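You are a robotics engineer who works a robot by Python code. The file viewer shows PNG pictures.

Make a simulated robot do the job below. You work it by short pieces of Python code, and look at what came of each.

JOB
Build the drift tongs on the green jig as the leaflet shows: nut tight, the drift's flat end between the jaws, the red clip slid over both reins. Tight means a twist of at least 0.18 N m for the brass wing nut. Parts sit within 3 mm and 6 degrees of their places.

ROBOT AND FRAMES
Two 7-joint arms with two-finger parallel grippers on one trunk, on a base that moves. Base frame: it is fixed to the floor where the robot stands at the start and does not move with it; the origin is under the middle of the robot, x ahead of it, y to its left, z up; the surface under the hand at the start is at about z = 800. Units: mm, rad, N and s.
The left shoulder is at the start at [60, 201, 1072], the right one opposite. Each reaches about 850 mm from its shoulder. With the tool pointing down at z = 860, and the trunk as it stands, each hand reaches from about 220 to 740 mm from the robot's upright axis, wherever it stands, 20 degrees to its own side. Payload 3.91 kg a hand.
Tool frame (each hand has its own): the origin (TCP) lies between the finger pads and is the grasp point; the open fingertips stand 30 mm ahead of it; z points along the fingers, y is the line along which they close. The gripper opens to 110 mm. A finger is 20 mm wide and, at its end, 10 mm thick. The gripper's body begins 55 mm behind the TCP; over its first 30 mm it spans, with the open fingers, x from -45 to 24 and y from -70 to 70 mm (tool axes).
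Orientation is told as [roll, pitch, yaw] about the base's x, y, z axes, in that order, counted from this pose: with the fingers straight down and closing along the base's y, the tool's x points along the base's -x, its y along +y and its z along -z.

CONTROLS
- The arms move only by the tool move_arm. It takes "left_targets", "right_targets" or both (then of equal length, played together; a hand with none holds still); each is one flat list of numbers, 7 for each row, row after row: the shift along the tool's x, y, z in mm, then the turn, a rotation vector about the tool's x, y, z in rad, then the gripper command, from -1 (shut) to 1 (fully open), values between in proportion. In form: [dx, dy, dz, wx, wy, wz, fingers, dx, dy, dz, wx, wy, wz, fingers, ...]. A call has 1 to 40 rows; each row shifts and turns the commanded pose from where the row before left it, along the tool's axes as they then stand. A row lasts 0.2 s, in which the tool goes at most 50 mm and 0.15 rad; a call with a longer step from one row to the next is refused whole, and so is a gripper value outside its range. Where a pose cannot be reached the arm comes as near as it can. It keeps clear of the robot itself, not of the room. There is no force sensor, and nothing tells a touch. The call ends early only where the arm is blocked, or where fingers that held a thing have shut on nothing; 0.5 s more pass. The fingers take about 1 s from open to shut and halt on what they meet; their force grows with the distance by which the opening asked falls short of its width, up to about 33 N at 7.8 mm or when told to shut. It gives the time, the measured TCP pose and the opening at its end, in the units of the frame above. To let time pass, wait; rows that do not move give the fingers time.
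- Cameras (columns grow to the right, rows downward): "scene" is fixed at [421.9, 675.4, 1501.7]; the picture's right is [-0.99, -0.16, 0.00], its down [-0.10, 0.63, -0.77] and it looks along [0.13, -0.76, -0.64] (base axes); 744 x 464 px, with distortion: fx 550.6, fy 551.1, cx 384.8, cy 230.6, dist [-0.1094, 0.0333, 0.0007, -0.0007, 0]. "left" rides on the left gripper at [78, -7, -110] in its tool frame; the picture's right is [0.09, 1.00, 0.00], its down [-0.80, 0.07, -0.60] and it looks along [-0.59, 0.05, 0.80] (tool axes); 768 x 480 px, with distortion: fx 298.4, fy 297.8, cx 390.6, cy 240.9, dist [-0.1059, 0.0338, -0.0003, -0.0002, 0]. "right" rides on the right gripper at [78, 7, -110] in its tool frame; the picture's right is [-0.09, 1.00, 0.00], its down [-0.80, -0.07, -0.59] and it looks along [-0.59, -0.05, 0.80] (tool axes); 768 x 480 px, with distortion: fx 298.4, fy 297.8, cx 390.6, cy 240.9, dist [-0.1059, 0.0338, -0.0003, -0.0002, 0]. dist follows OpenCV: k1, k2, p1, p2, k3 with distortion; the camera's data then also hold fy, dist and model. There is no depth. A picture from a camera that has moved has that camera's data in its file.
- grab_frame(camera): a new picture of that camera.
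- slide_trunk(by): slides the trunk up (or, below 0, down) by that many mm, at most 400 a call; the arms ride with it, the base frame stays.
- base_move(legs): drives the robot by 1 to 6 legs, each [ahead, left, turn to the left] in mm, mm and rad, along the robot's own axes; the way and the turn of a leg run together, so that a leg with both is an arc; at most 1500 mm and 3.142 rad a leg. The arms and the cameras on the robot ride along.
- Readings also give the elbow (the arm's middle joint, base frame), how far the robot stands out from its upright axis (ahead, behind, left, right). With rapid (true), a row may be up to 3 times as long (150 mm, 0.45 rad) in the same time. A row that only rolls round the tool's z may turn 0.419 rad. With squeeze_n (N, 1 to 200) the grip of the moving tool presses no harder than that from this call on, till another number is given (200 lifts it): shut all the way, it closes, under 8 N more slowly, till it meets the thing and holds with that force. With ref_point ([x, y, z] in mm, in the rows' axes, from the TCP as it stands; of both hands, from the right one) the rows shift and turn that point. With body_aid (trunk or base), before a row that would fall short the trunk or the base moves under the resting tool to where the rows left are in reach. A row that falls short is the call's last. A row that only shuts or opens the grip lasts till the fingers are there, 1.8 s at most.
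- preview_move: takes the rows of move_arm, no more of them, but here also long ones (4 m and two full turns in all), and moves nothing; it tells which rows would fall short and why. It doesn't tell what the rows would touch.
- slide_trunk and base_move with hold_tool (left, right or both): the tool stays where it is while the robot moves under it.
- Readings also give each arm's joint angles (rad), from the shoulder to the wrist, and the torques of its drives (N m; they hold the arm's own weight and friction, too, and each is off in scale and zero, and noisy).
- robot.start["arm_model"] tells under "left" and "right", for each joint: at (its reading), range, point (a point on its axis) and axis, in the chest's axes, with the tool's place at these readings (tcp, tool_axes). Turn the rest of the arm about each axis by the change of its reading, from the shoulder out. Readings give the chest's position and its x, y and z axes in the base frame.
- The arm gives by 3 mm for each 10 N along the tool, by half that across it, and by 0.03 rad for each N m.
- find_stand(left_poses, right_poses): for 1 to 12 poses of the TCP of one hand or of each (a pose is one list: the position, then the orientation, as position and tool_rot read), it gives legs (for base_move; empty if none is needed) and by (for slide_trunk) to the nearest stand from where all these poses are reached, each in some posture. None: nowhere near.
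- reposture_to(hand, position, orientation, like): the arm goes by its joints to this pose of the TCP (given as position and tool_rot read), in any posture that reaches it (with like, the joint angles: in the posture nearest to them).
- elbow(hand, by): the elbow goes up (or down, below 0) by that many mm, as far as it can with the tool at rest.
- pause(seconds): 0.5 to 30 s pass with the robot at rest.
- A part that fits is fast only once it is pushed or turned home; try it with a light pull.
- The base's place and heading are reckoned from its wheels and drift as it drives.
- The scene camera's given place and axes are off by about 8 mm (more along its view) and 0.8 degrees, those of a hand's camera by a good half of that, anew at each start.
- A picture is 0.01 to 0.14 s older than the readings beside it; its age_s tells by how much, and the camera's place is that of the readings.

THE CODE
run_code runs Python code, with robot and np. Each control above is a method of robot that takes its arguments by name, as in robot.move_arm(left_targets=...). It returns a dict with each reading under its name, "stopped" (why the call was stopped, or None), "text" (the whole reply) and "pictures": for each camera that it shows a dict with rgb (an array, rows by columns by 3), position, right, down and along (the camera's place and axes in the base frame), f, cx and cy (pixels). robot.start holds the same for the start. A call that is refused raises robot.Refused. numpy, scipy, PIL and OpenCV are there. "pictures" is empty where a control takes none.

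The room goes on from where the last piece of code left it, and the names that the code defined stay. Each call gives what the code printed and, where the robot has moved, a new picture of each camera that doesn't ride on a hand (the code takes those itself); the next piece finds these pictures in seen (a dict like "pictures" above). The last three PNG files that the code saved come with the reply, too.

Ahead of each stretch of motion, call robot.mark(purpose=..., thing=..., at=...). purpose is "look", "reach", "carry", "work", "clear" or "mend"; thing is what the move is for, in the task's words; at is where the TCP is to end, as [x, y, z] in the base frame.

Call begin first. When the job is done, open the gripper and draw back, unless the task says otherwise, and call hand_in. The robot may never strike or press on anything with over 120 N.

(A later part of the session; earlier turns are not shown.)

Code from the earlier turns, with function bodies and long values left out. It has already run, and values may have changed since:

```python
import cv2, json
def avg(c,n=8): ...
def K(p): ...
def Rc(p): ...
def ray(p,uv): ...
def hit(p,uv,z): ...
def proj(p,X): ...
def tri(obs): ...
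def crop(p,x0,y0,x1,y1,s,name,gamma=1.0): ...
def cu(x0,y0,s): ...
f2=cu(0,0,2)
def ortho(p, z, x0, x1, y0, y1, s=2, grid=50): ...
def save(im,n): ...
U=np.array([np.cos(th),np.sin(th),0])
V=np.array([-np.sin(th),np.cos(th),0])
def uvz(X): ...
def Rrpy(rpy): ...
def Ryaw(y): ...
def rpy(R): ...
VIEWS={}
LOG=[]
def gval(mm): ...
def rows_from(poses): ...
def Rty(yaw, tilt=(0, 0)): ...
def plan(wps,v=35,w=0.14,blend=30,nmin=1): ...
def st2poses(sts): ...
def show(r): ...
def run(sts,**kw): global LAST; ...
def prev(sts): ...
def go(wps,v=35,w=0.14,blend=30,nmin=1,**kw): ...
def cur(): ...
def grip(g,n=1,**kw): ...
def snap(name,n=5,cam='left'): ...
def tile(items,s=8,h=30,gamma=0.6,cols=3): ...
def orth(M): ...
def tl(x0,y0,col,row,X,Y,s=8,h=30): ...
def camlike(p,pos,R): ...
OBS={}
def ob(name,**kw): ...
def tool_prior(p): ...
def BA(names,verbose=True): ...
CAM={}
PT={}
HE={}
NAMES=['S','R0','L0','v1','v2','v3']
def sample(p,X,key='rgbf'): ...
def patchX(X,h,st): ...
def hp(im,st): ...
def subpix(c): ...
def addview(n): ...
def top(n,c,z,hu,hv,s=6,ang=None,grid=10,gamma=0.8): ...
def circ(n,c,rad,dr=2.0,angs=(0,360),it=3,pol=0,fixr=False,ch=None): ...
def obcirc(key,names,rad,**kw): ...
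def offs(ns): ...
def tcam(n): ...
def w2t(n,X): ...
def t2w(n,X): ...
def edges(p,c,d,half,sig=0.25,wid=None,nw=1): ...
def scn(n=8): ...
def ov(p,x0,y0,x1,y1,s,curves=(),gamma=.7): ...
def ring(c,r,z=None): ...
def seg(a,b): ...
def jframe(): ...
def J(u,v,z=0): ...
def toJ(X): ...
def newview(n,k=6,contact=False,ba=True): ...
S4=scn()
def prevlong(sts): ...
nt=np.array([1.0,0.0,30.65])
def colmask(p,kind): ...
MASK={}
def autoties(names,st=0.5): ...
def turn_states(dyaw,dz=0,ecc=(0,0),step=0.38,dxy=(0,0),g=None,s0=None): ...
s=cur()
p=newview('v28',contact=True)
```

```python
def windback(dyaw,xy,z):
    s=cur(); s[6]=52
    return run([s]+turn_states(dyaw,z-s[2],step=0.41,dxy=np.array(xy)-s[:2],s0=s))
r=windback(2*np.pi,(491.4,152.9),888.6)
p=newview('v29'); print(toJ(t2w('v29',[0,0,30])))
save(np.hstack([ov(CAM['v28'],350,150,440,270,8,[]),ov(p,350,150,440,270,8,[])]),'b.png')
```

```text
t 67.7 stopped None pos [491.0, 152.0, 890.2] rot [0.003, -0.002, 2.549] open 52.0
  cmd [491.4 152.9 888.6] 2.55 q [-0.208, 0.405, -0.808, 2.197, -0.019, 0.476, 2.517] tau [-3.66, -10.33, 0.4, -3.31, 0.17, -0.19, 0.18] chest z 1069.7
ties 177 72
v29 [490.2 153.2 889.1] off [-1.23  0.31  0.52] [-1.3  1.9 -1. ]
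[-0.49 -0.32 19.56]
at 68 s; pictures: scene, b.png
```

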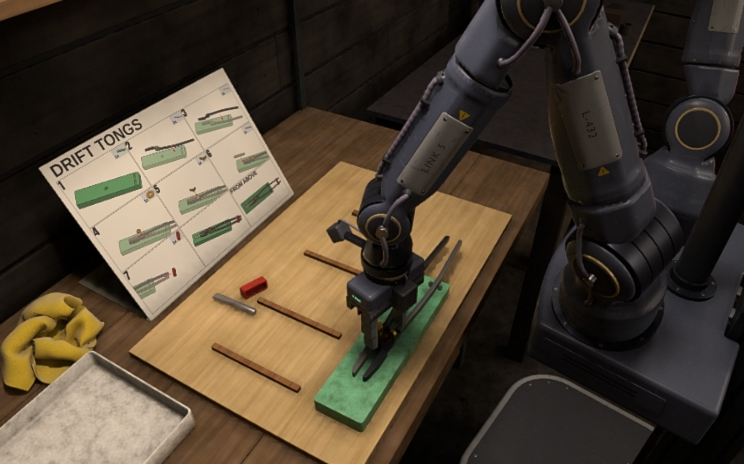

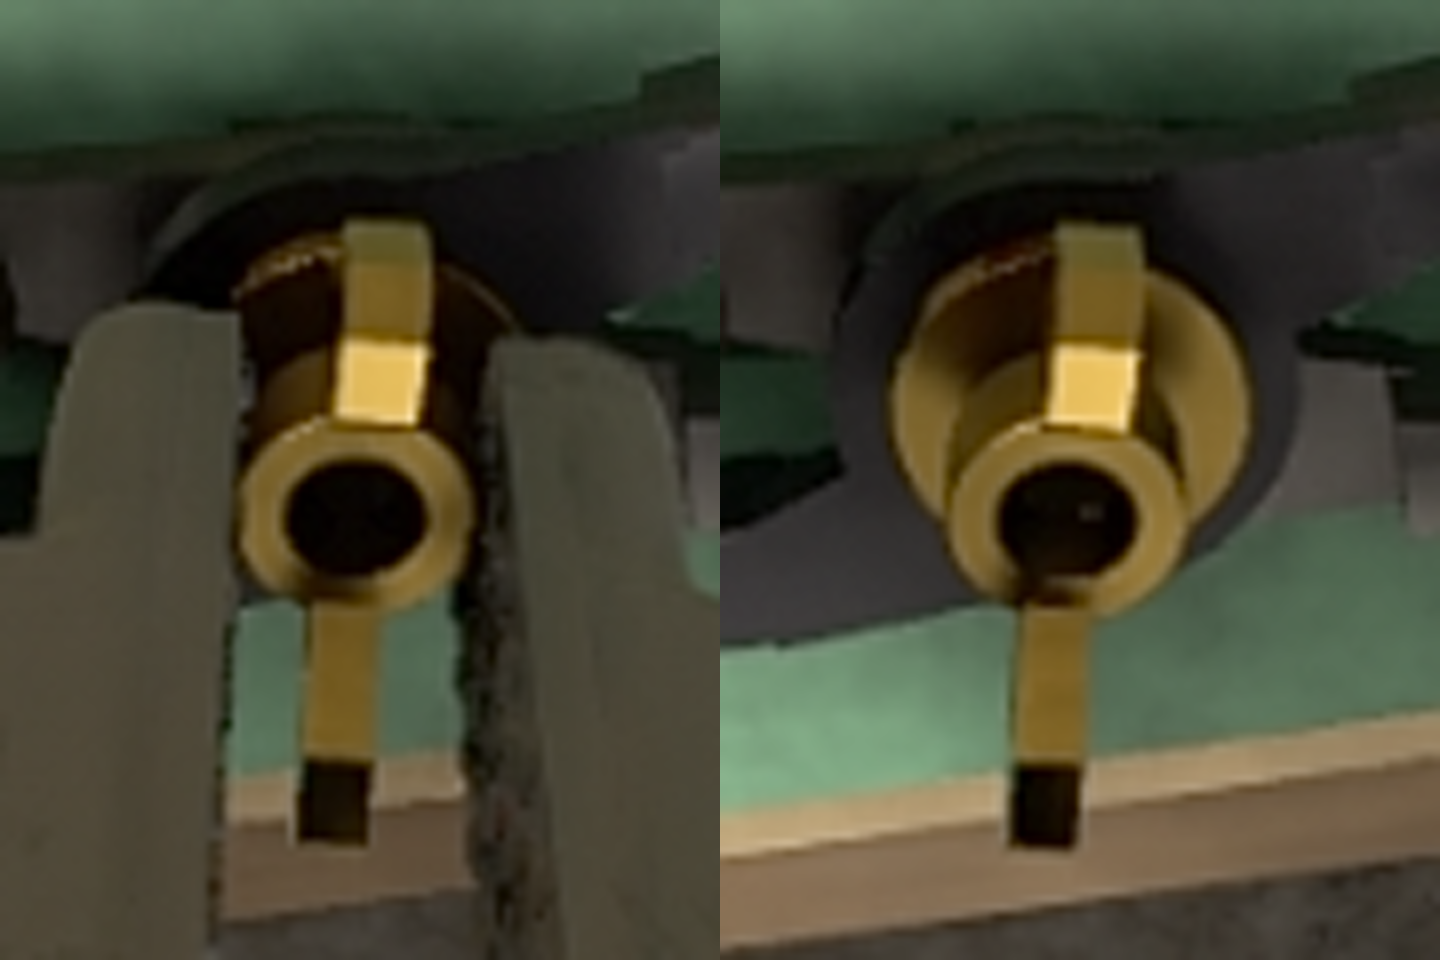

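```python
s=cur(); s[6]=0
r=run([s]+turn_states(-5.95,-1.6,(0.6,0),step=0.38,dxy=(-1.3,0.2),s0=s))
p=newview('v30',contact=True); print(toJ(t2w('v30',[0.7,0,30.9])))
save(np.hstack([ov(CAM['v29'],350,150,440,270,8,[]),ov(p,350,150,440,270,8,[])]),'b.png')
```

```text
t 72.5 stopped None pos [490.0, 151.6, 887.6] rot [-0.003, 0.0, 2.883] open 14.1
  cmd [490.  152.9 887. ] -3.4 q [0.887, 0.333, 0.468, 2.203, -0.834, 0.648, -2.688] tau [-2.84, -14.64, 3.04, -0.41, 0.36, 0.12, 0.21] chest z 1070.2
ties 176 71
v30 [490.  152.6 888.2] off [-0.01 -0.32  1.19] [ 3.2 -2.   0.3]
[ 0.37 -0.73 17.65]
at 72 s; pictures: scene, b.png
```

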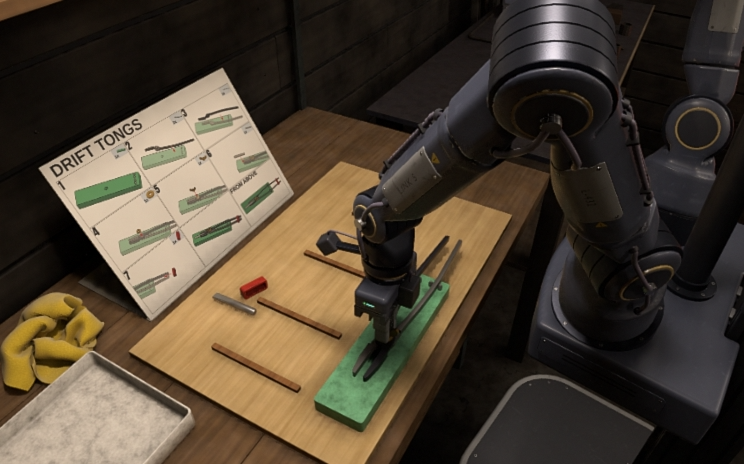

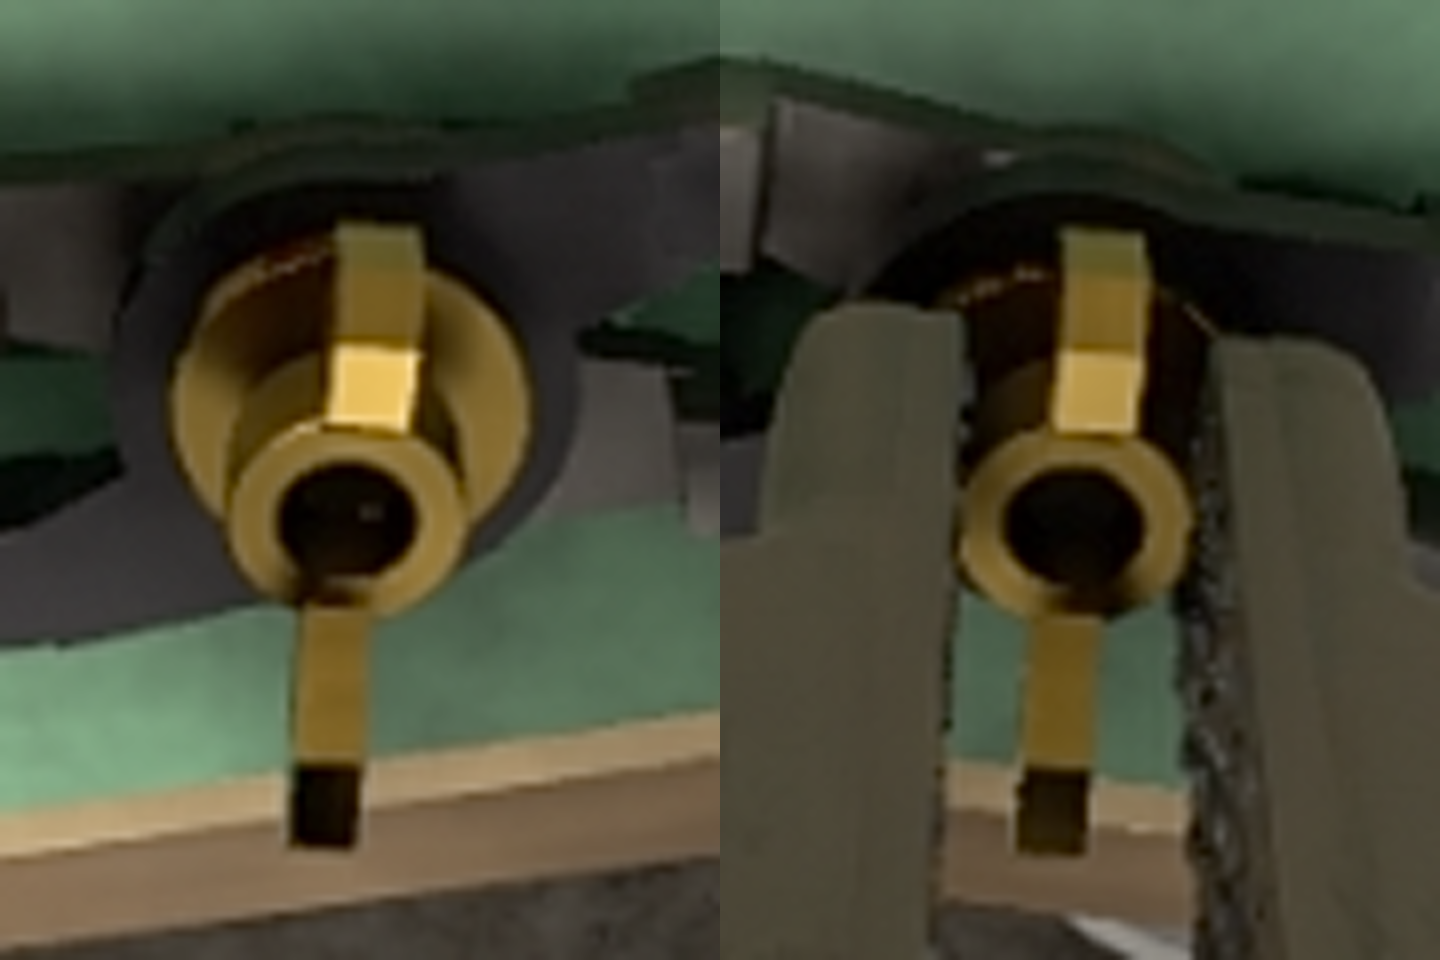

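```python
r=windback(2*np.pi,(491.7,152.9),887.4)
p=newview('v31'); print(toJ(t2w('v31',[0,0,30])))
nn=circ(tcam('v31'),[0.3,0,22.3],4.5,dr=1.5,pol=1); print(nn)
if np.hypot(*nn[0][:2])<1.6 and nn[2]<0.2:
    s=cur(); s[6]=0
    r=run([s]+turn_states(-2*np.pi,-1.5,(nn[0][0],0),step=0.38,dxy=(-1.2,0.3),s0=s))
    p=newview('v32',contact=True); print(toJ(t2w('v32',[0.3,0,30.8])))
    save(np.hstack([ov(CAM['v31'],350,150,440,270,8,[]),ov(p,350,150,440,270,8,[])]),'b.png')
```

```text
t 77.1 stopped None pos [490.3, 151.6, 887.4] rot [0.002, -0.002, 2.891] open 52.0
  cmd [491.7 152.9 887.4] 2.883 q [-0.269, 0.442, -0.888, 2.197, 0.091, 0.471, 2.759] tau [-3.94, -10.06, 0.03, -3.32, 0.05, -0.19, 0.24] chest z 1070.2
ties 178 72
v31 [490.2 152.7 887.8] off [-1.49 -0.17  0.4 ] [-0.6  1.5  4.5]
[-0.27 -0.77 18.22]
(array([-0.31625501, -0.14055447, 22.3       ]), 4.49, 0.06)
t 82.1 stopped None pos [489.0, 153.5, 887.4] rot [0.0, -0.002, 2.879] open 14.1
  cmd [490.5 153.2 885.9] -3.4 q [0.874, 0.337, 0.45, 2.201, -0.824, 0.644, -2.704] tau [-3.86, -15.88, 3.09, -2.16, 0.17, 0.02, 0.28] chest z 1070.4
ties 178 70
v32 [489.9 153.3 886.7] off [-0.6   0.11  0.79] [ 0.7  3.7 -5.7]
[-0.49 -0.3  16.22]
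at 82 s; pictures: scene, b.png
```

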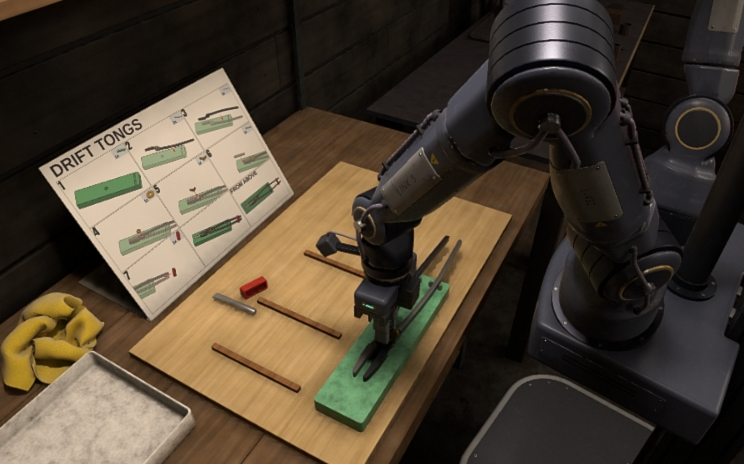

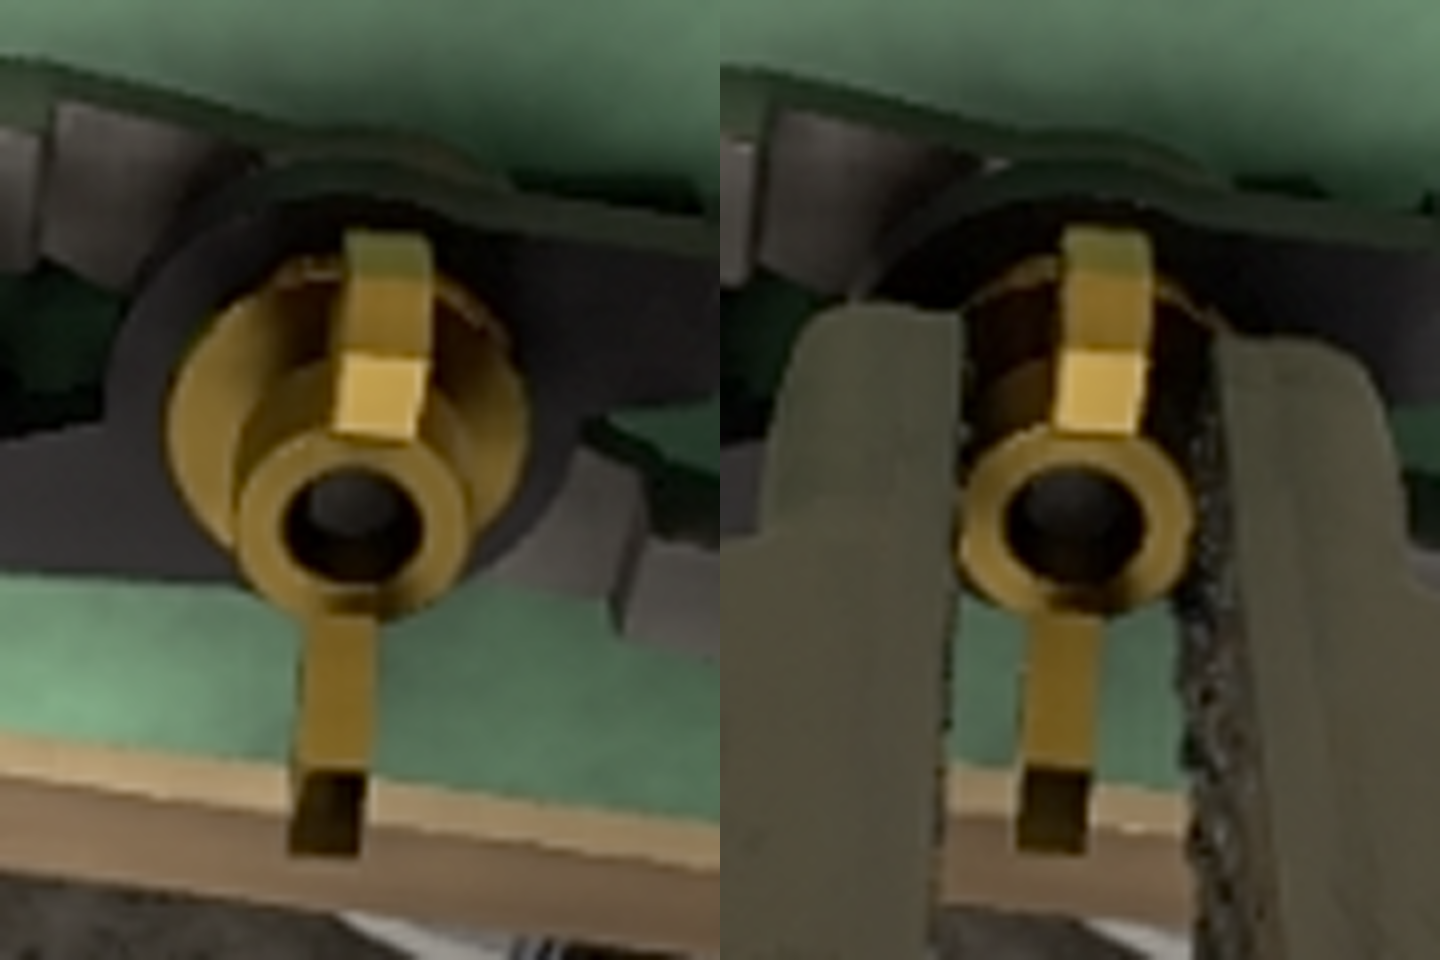

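```python
UJ,VJ=jframe(); thj=np.arctan2(UJ[1],UJ[0])
for n in ('v20','v21','v25'):
    for v in (45,60):
        print(n,v,edges(CAM[n],J(0,v,12),UJ,22,wid=3*VJ))
save(np.vstack([top(n,J(0,45),HE['zj']+12,22,60,s=11,ang=thj,gamma=.6,grid=5) for n in ('v21','v25')]),'a.png')
```

```text
v20 45 [(-21.7, 58), (-17.5, 49), (-16.7, 21), (-7.95, 65), (0.5, 71), (6.2, 61), (7.15, 30), (16.3, 83)]
v20 60 [(-19.8, 104), (-7.95, 132), (0.55, 107), (6.35, 105), (7.35, 35), (14.65, 55)]
v21 45 [(-17.55, 43), (-7.85, 67), (0.0, 48), (6.05, 39), (16.2, 101)]
v21 60 [(-20.35, 102), (-15.6, 41), (-7.85, 128), (0.0, 114), (6.35, 89), (14.55, 56)]
v25 45 [(-17.25, 148), (-7.5, 44), (-1.65, 123), (6.85, 51), (16.45, 43), (20.75, 86)]
v25 60 [(-15.55, 123), (-7.4, 48), (-1.7, 127), (6.75, 46), (14.6, 79), (18.75, 96)]
at 82 s; pictures: a.png
```

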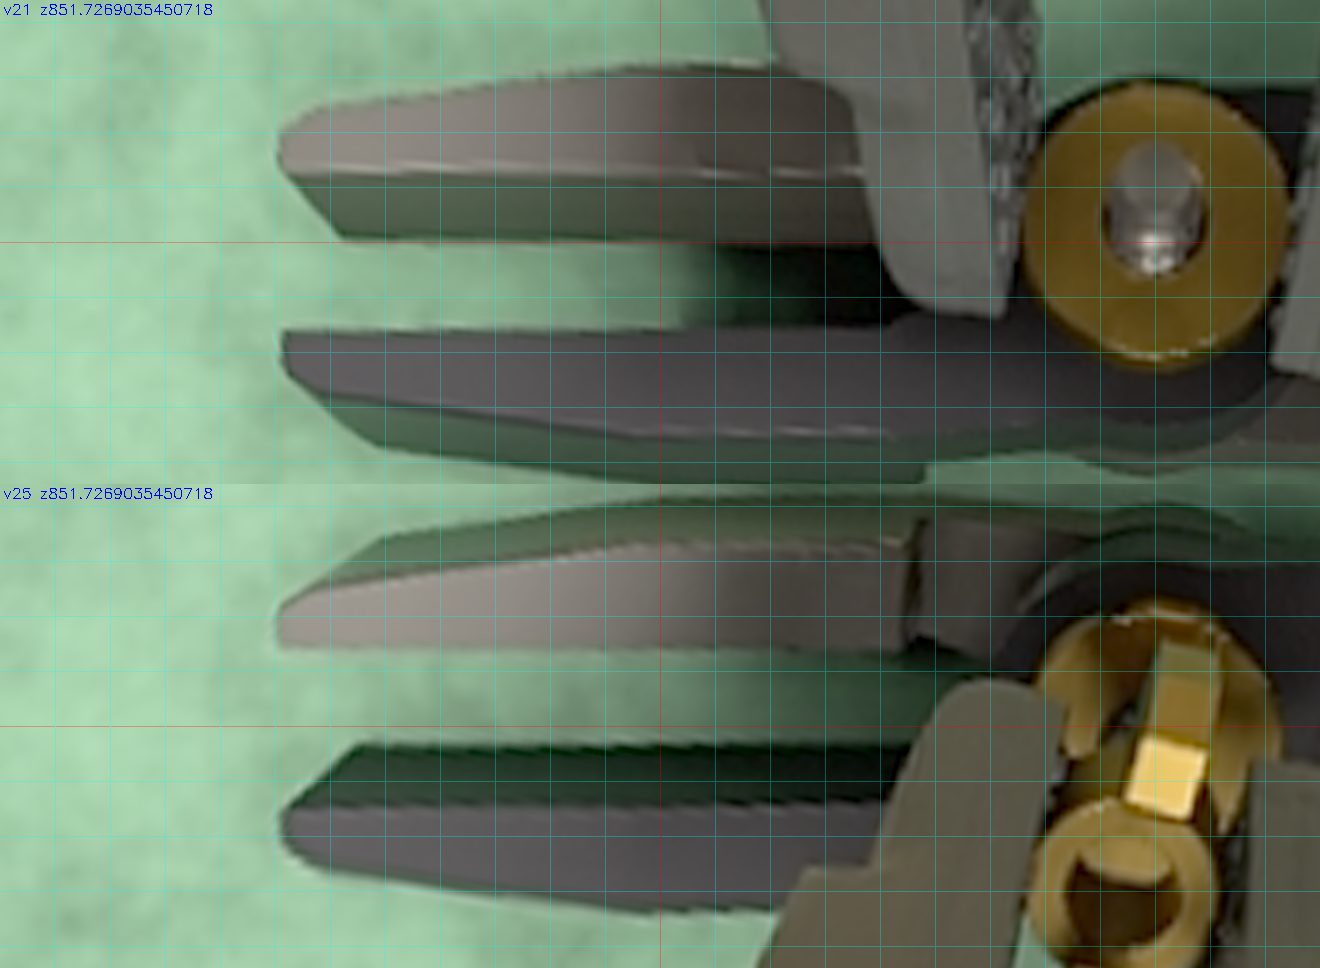

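```python
r=windback(2*np.pi,(491.7,153.2),886.2)
p=newview('v33'); print(toJ(t2w('v33',[0,0,30])))
nn=circ(tcam('v33'),[0.0,0,22.3],4.5,dr=1.5,pol=1); print(nn)
if np.hypot(*nn[0][:2])<1.6 and nn[2]<0.2:
    s=cur(); s[6]=0
    r=run([s]+turn_states(-2*np.pi,-1.5,(nn[0][0],0),step=0.38,dxy=(-1.1,0.1),s0=s))
    p=newview('v34',contact=True); print(toJ(t2w('v34',[0,0,30.8])))
    save(np.hstack([ov(CAM['v33'],350,150,440,270,8,[]),ov(p,350,150,440,270,8,[])]),'b.png')
```

```text
t 86.8 stopped None pos [491.0, 153.1, 885.9] rot [0.004, -0.001, 2.892] open 52.0
  cmd [491.7 153.2 886.2] 2.883 q [-0.279, 0.456, -0.911, 2.196, 0.133, 0.469, 2.716] tau [-4.4, -10.63, -0.04, -2.67, 0.02, -0.07, 0.19] chest z 1070.0
ties 179 72
v33 [490.6 153.6 886.5] off [-1.11  0.35  0.26] [-1.1  1.7  4.3]
[-0.16  0.09 16.86]
(array([-0.83156022,  0.43095592, 22.3       ]), 4.52, 0.05)
t 91.9 stopped None pos [491.5, 151.8, 885.4] rot [0.0, 0.002, 2.876] open 13.9
  cmd [490.6 153.3 884.7] -3.4 q [0.867, 0.34, 0.442, 2.201, -0.833, 0.637, -2.698] tau [-2.38, -14.51, 2.08, -1.09, 0.27, 0.93, 0.15] chest z 1070.2
ties 178 71
v34 [491.  153.  885.2] off [ 0.4  -0.3   0.49] [-0.  -2.3 -7. ]
[ 0.51 -0.18 14.79]
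at 92 s; pictures: scene, b.png
```

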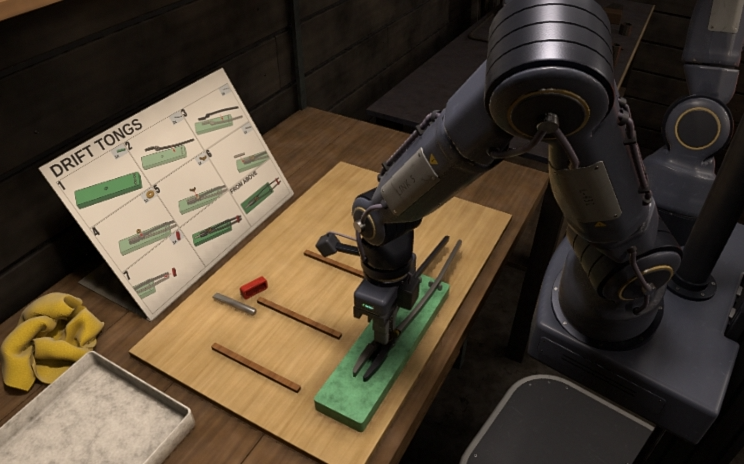

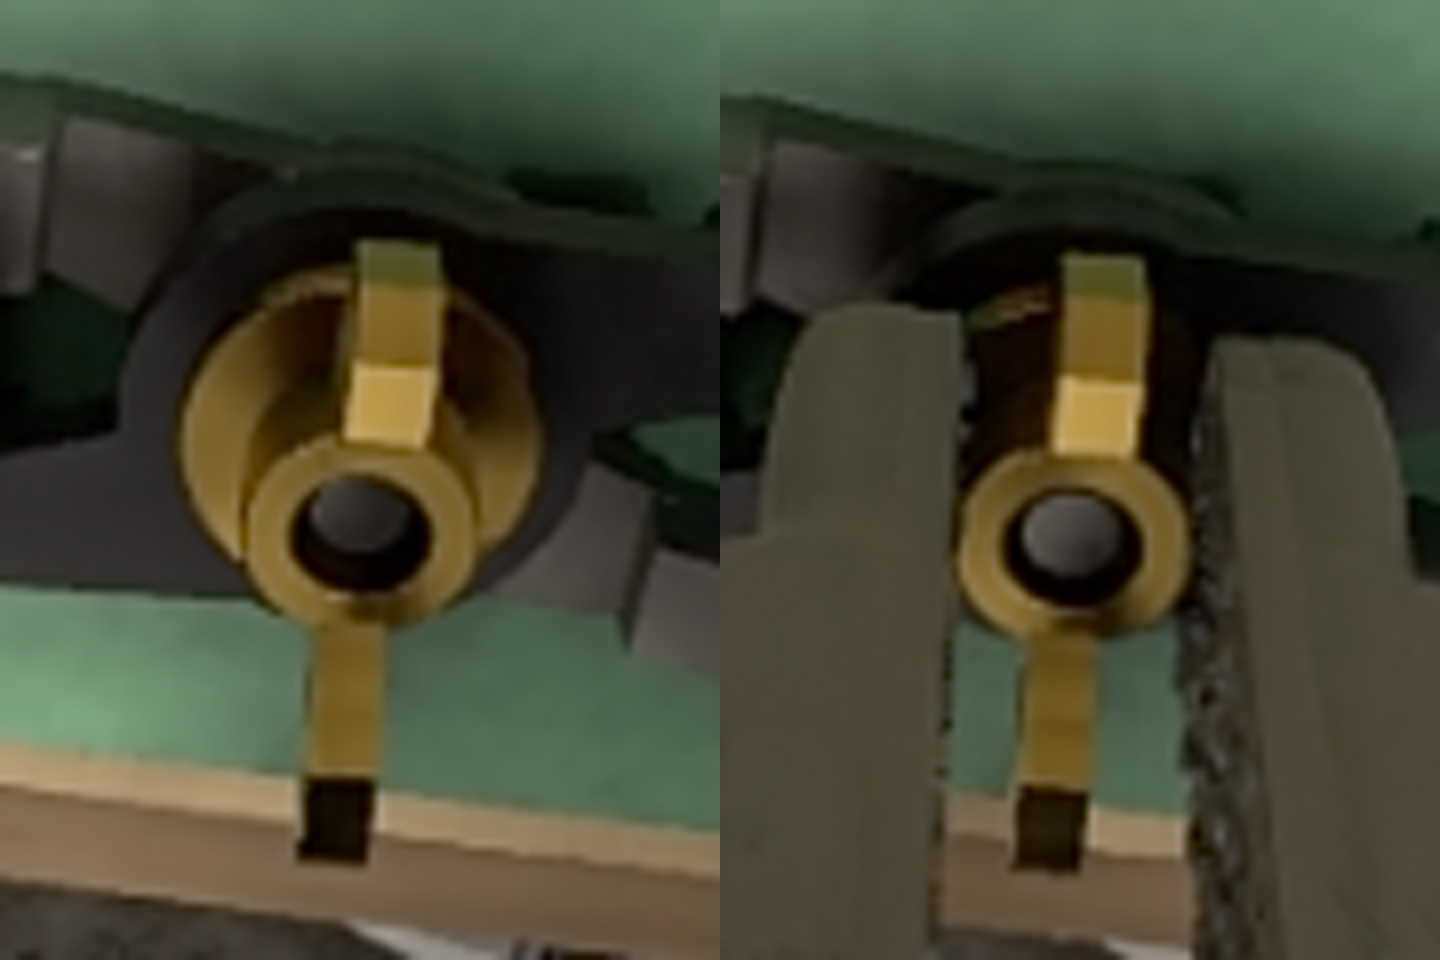

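```python
tau0=np.mean([l[1]['left_joint torques'][6] for l in LOG]); print('tau0',tau0,np.std([l[1]['left_joint torques'][6] for l in LOG]))
r=windback(2*np.pi,(491.3,153.2),885.7)
p=newview('v35'); print(toJ(t2w('v35',[0,0,30])))
nn=circ(tcam('v35'),[0.0,0,23.0],4.5,dr=1.5,pol=1); print(nn)
def wingang(p,zt=23.0):
    c=camlike(p,HE['T'],HE['C']); h=circ(c,[0,0,zt],4.5,dr=1.8,pol=1)[0]
    ys=np.arange(-7,7,.1); X=np.stack([np.stack([np.full_like(ys,h[0]-x),ys,np.full_like(ys,zt-z)],-1) for x,z in((9.5,4.5),(10,5.5),(10.5,6.5),(11,7.5))])
    im=sample(c,X)[0].mean(0); w=np.clip((im[:,0]-im[:,2])/(im[:,0]+im[:,2]+10)-0.38,0,.1)
    return h.round(2),round(float(np.degrees(np.arctan2((w*ys).sum()/(w.sum()+1e-9)-h[1],10.2))),1)
print(wingang(VIEWS['v33']),wingang(VIEWS['v34']),wingang(VIEWS['v35']))
ECC=(nn[0][0],0); shots=[]
if np.hypot(*nn[0][:2])<1.6 and nn[2]<0.2:
    s=cur(); s[6]=0
    r=run([s]+turn_states(-1.8,-0.4,ECC,step=0.38,dxy=(-0.2,0.1),s0=s))
    for k in range(5):
        p=snap(f'w{k}',3); shots.append(p); dt=r['left_joint torques'][6]-tau0; wa=wingang(p); print('   twist',round(-dt,2),wa)
        if abs(dt)>0.09 or abs(wa[1])>8 or k==4: break
        r=run(turn_states(-0.5,-0.1,ECC,step=0.38))
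    save(np.hstack([ov(q,360,160,430,270,4,[]) for q in [VIEWS['v35']]+shots]),'b.png')
```

```text
tau0 0.22027777777777782 0.032445348160929796
t 96.7 stopped None pos [490.5, 153.2, 886.3] rot [0.006, -0.003, 2.881] open 51.9
  cmd [491.3 153.2 885.7] 2.883 q [-0.286, 0.459, -0.92, 2.201, 0.148, 0.468, 2.691] tau [-3.63, -9.72, 0.02, -2.93, 0.2, -0.19, 0.18] chest z 1070.2
ties 179 72
v35 [489.6 153.6 885.9] off [-1.66  0.39  0.23] [-2.3  2.7 -1.5]
[-1.12 -0.16 16.41]
(array([ 0.36549267,  0.07228648, 23.        ]), 4.55, 0.05)
(array([-1.26,  0.47, 23.  ]), 0.2) (array([-0.97,  0.23, 23.  ]), -2.0) (array([ 0.36,  0.08, 23.  ]), 0.3)
t 99.2 stopped None pos [489.9, 154.3, 885.5] rot [0.002, 0.0, 1.105] open 14.1
  cmd [491.6 153.5 885.3] 1.083 q [0.051, 0.347, -0.499, 2.199, -0.314, 0.478, 1.347] tau [-4.43, -12.36, 0.73, -1.31, -1.16, 0.53, -0.59] chest z 1070.1
   twist 0.81 (array([ 0.25, -0.4 , 23.  ]), 28.7)
at 99 s; pictures: scene, b.png
```

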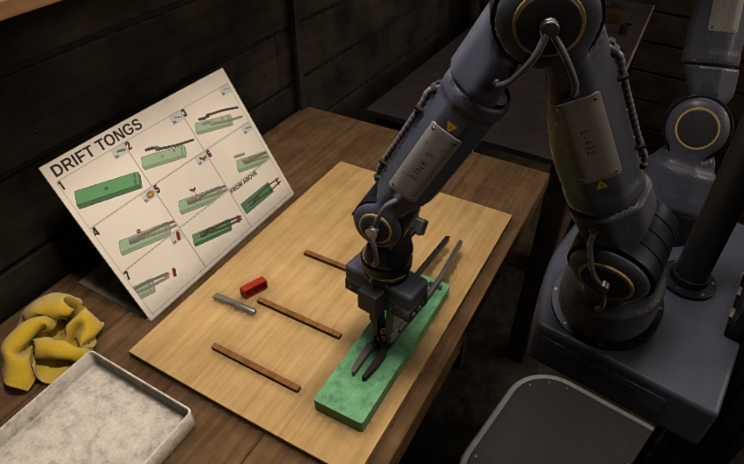

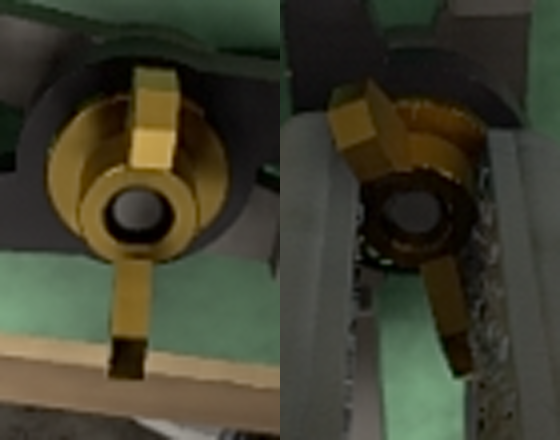

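```python
p=snap('v36'); p['contact']=True; addview('v36'); crop(CAM['v36'],0,0,768,480,2,'a.png',gamma=.8)
S5=scn(); save(np.vstack([top(q,J(0,-60),HE['zj']+z,50,220,s=3.4,ang=thj) for q,z in ((S4,0),(S5,0))]),'b.png')
```

```text
at 99 s; pictures: a.png, b.png
```

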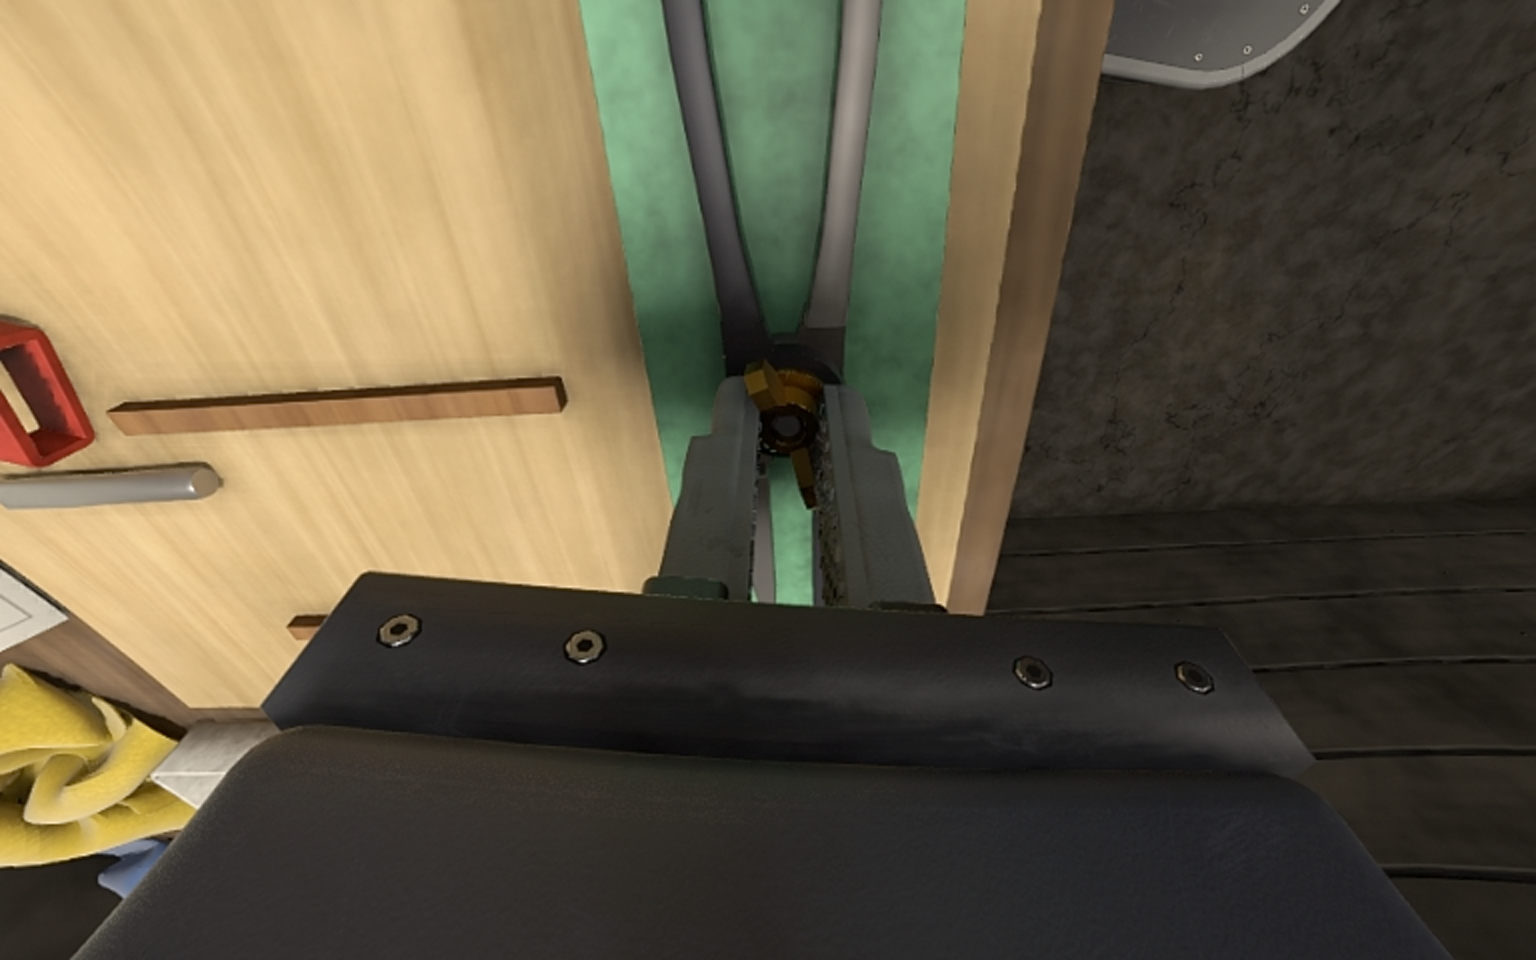

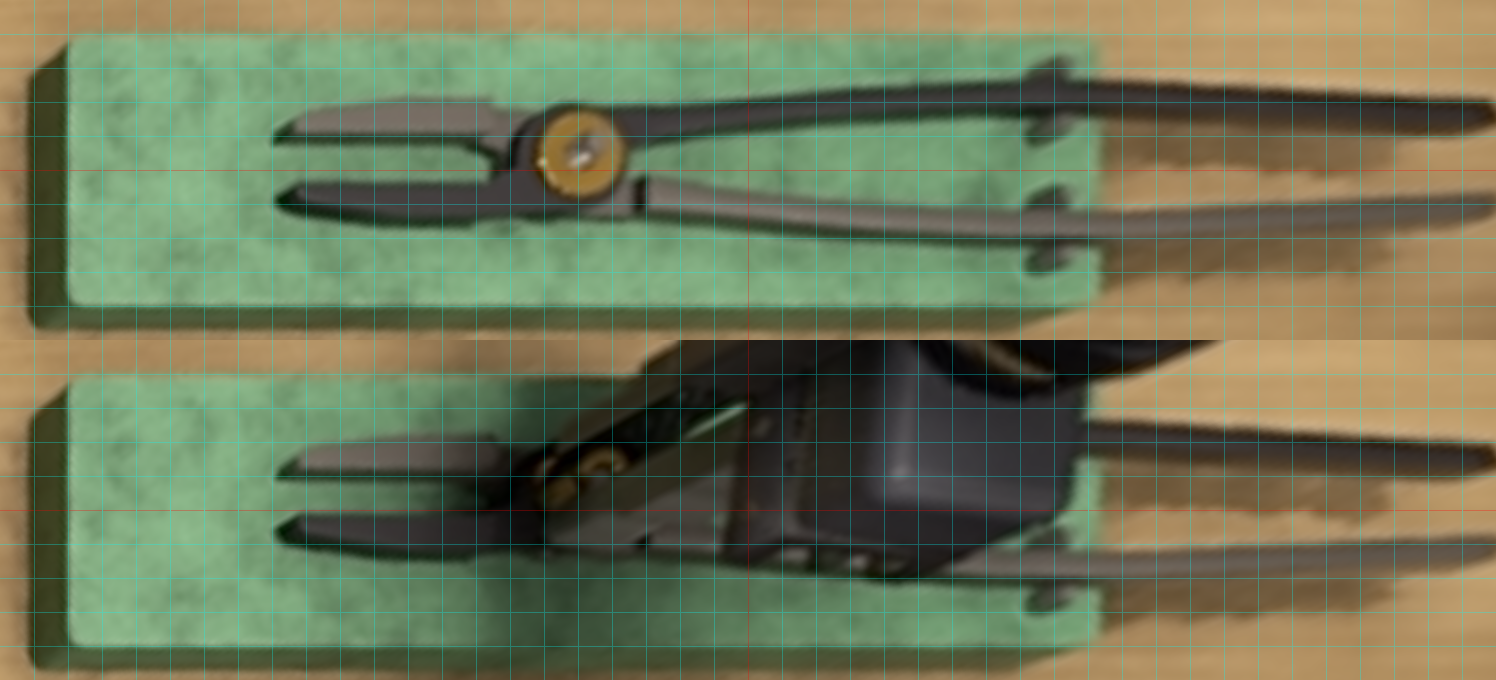

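```python
Xg,e=tri([(CAM['v10'],f2(357,512)),(CAM['v11'],f2(93,808))]); print(Xg,e)
Xh,e=tri([(CAM['v10'],f2(441,377)),(CAM['v11'],f2(250,573)),(CAM['v4'],f2(1444,817)),(CAM['v6'],f2(1394,726)),(CAM['v13'],f2(1459,730))]); print(Xh,e)
A=PT['lfBL']; ex=PT['lfBR']-A; ex[2]=0; ex/=np.linalg.norm(ex)
for X in (Xg,Xh):
    d=X-A; d-=ex*(d@ex); print(np.degrees(np.arcsin(d[2]/np.linalg.norm(d))))
d=Xg-PT['lfBR']; d-=ex*(d@ex); ey=d/np.linalg.norm(d)
def leaf(n,c,hx,hy,s):
    B,Aa=np.meshgrid(hy-(np.arange(int(2*hy*s))+.5)/s,-hx+(np.arange(int(2*hx*s))+.5)/s,indexing='ij')
    return np.clip(sample(CAM[n],c+Aa[...,None]*ex+B[...,None]*ey)[0],0,255).astype(np.uint8)
c=Xh+17*ex
save(np.vstack([leaf(n,c,66,15,12) for n in ('v10','v11','v13')]),'a.png')
save(np.vstack([leaf('v10',Xh+17*ex+85*ey,66,35,10),leaf('v3',Xh-115*ex+5*ey,66,25,10)]),'b.png')
save(np.vstack([leaf('v2',Xh-260*ex+0*ey,66,25,10),leaf('v3',Xh+17*ex+85*ey,66,35,10)]),'c.png')
```

```text
[ 845.86165672 -124.11254267  888.22573938] [0.15, 0.15]
[ 810.65171611 -159.14512536  844.52258122] [0.24, 0.06, 0.44, 0.75, 0.2]
61.50264844900363
60.13189250705346
at 99 s; pictures: a.png, b.png, c.png
```

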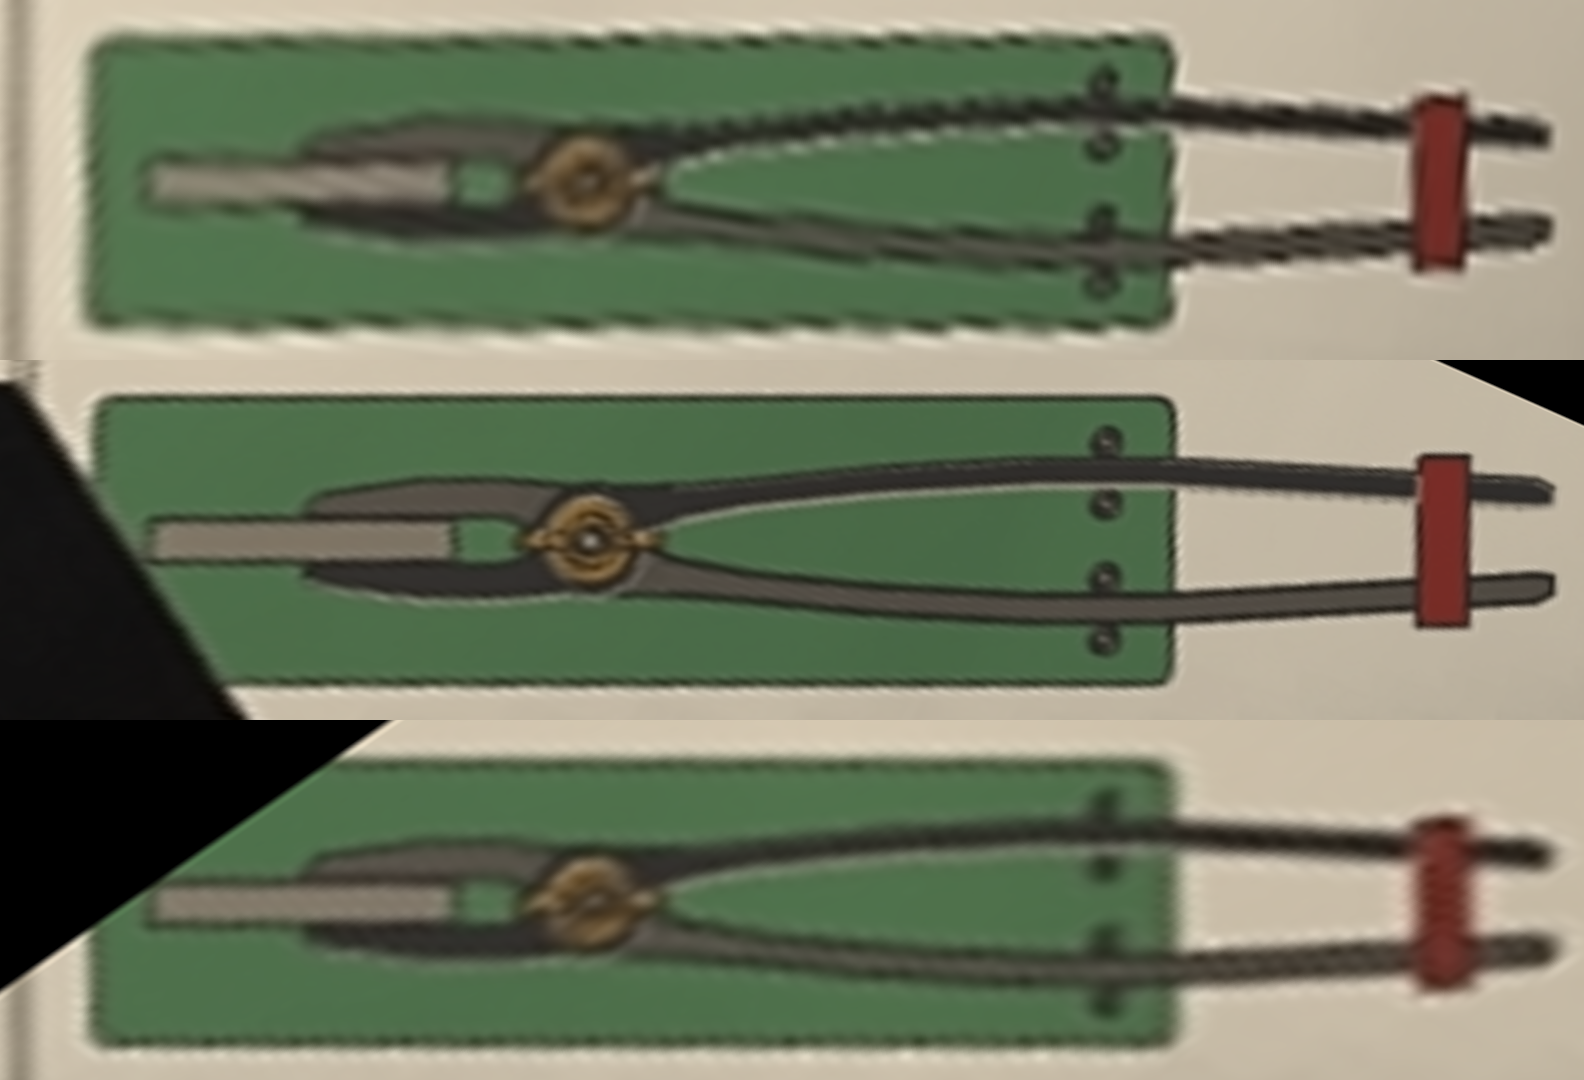

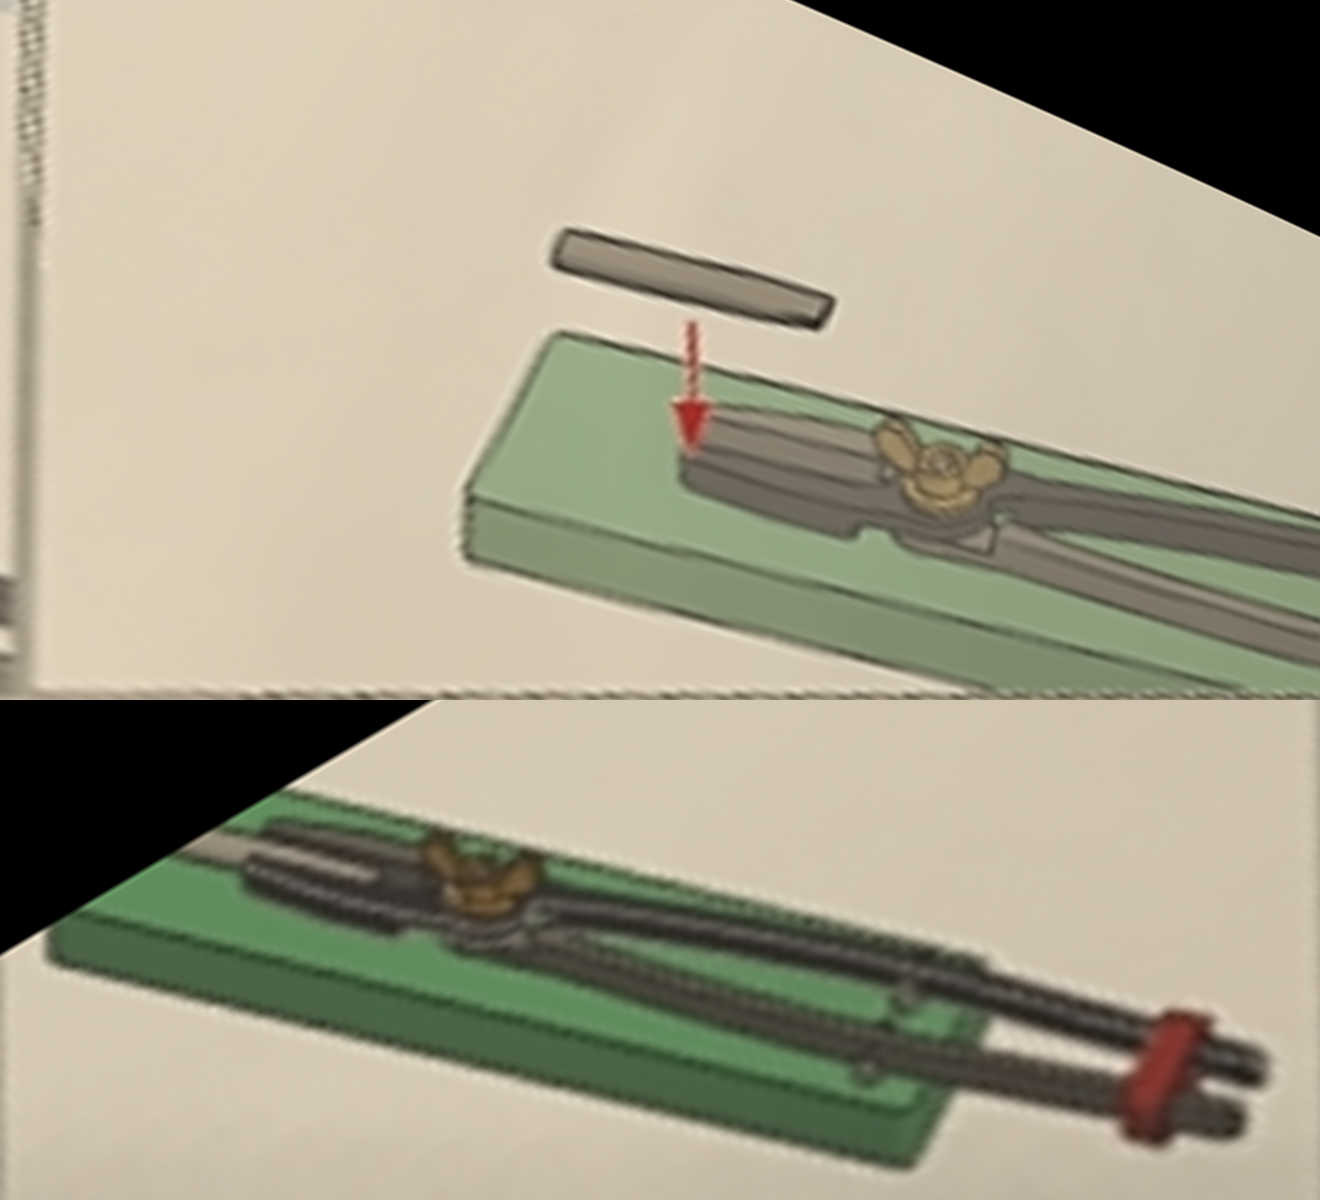

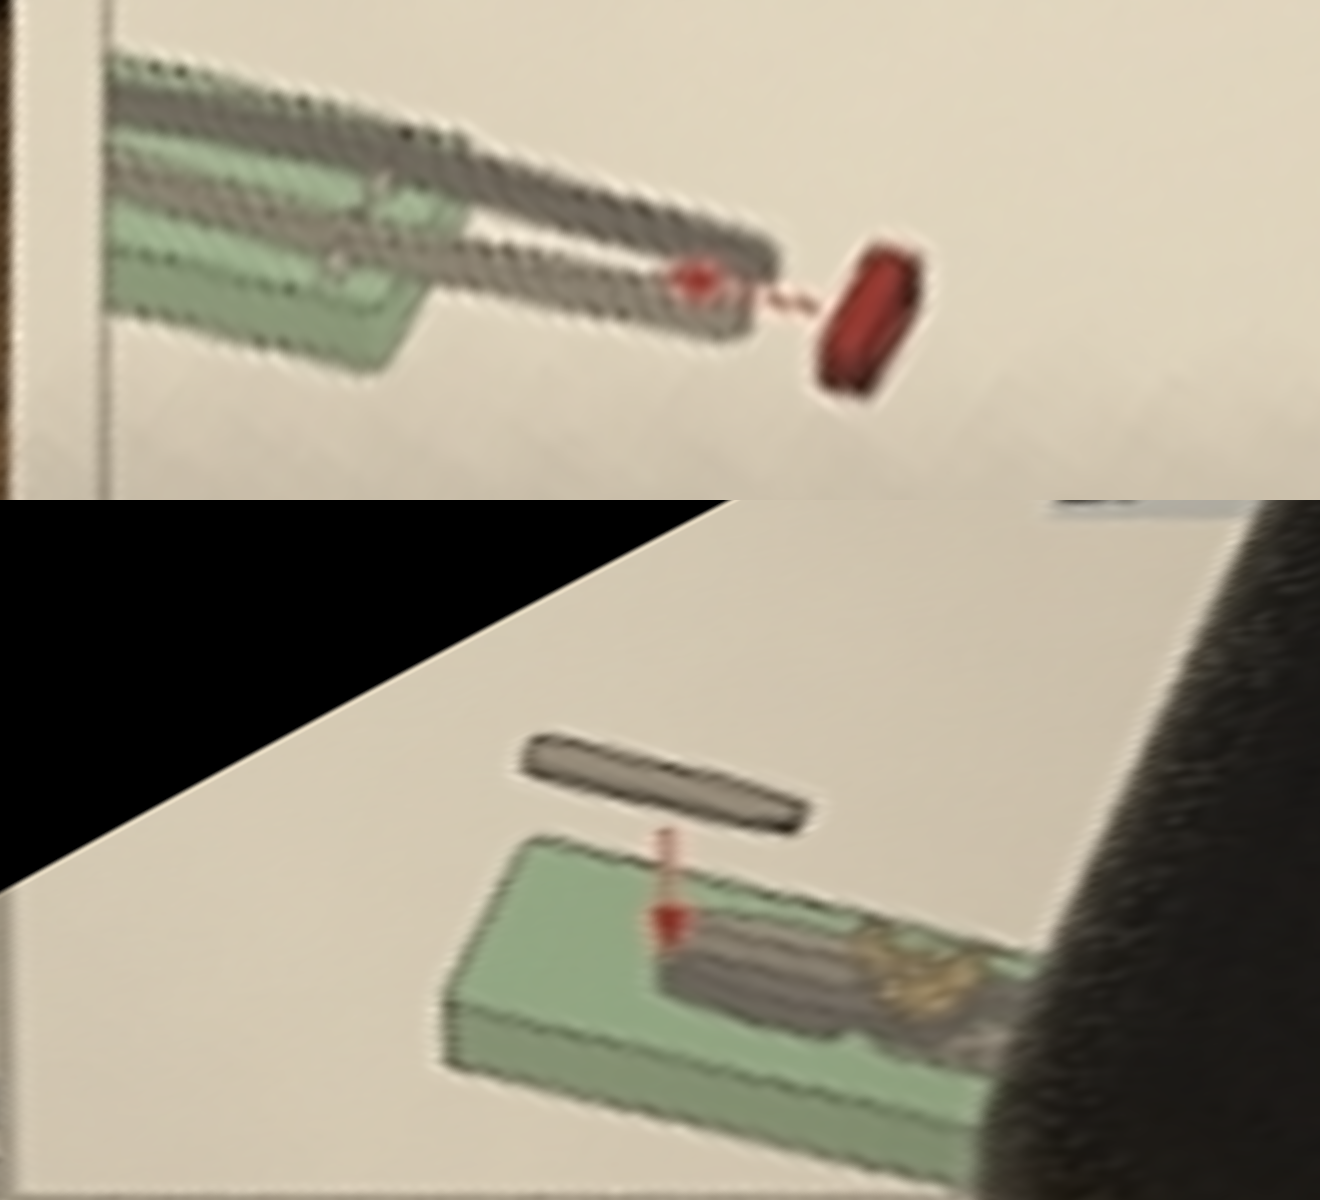

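```python
c=690*U+315*V
save(np.vstack([np.hstack([top(n,c,z,65,65,s=4) for n in ns]) for ns,z in ((('v2','v3','v6'),HE['zs']+6),(('v2','v3','S'),HE['zs']+20))]),'a.png')
save(np.hstack([ov(CAM['v4'],620,120,768,280,5),ov(CAM['v2'],505,125,653,285,5)]),'b.png')
```

```text
at 99 s; pictures: a.png, b.png
```

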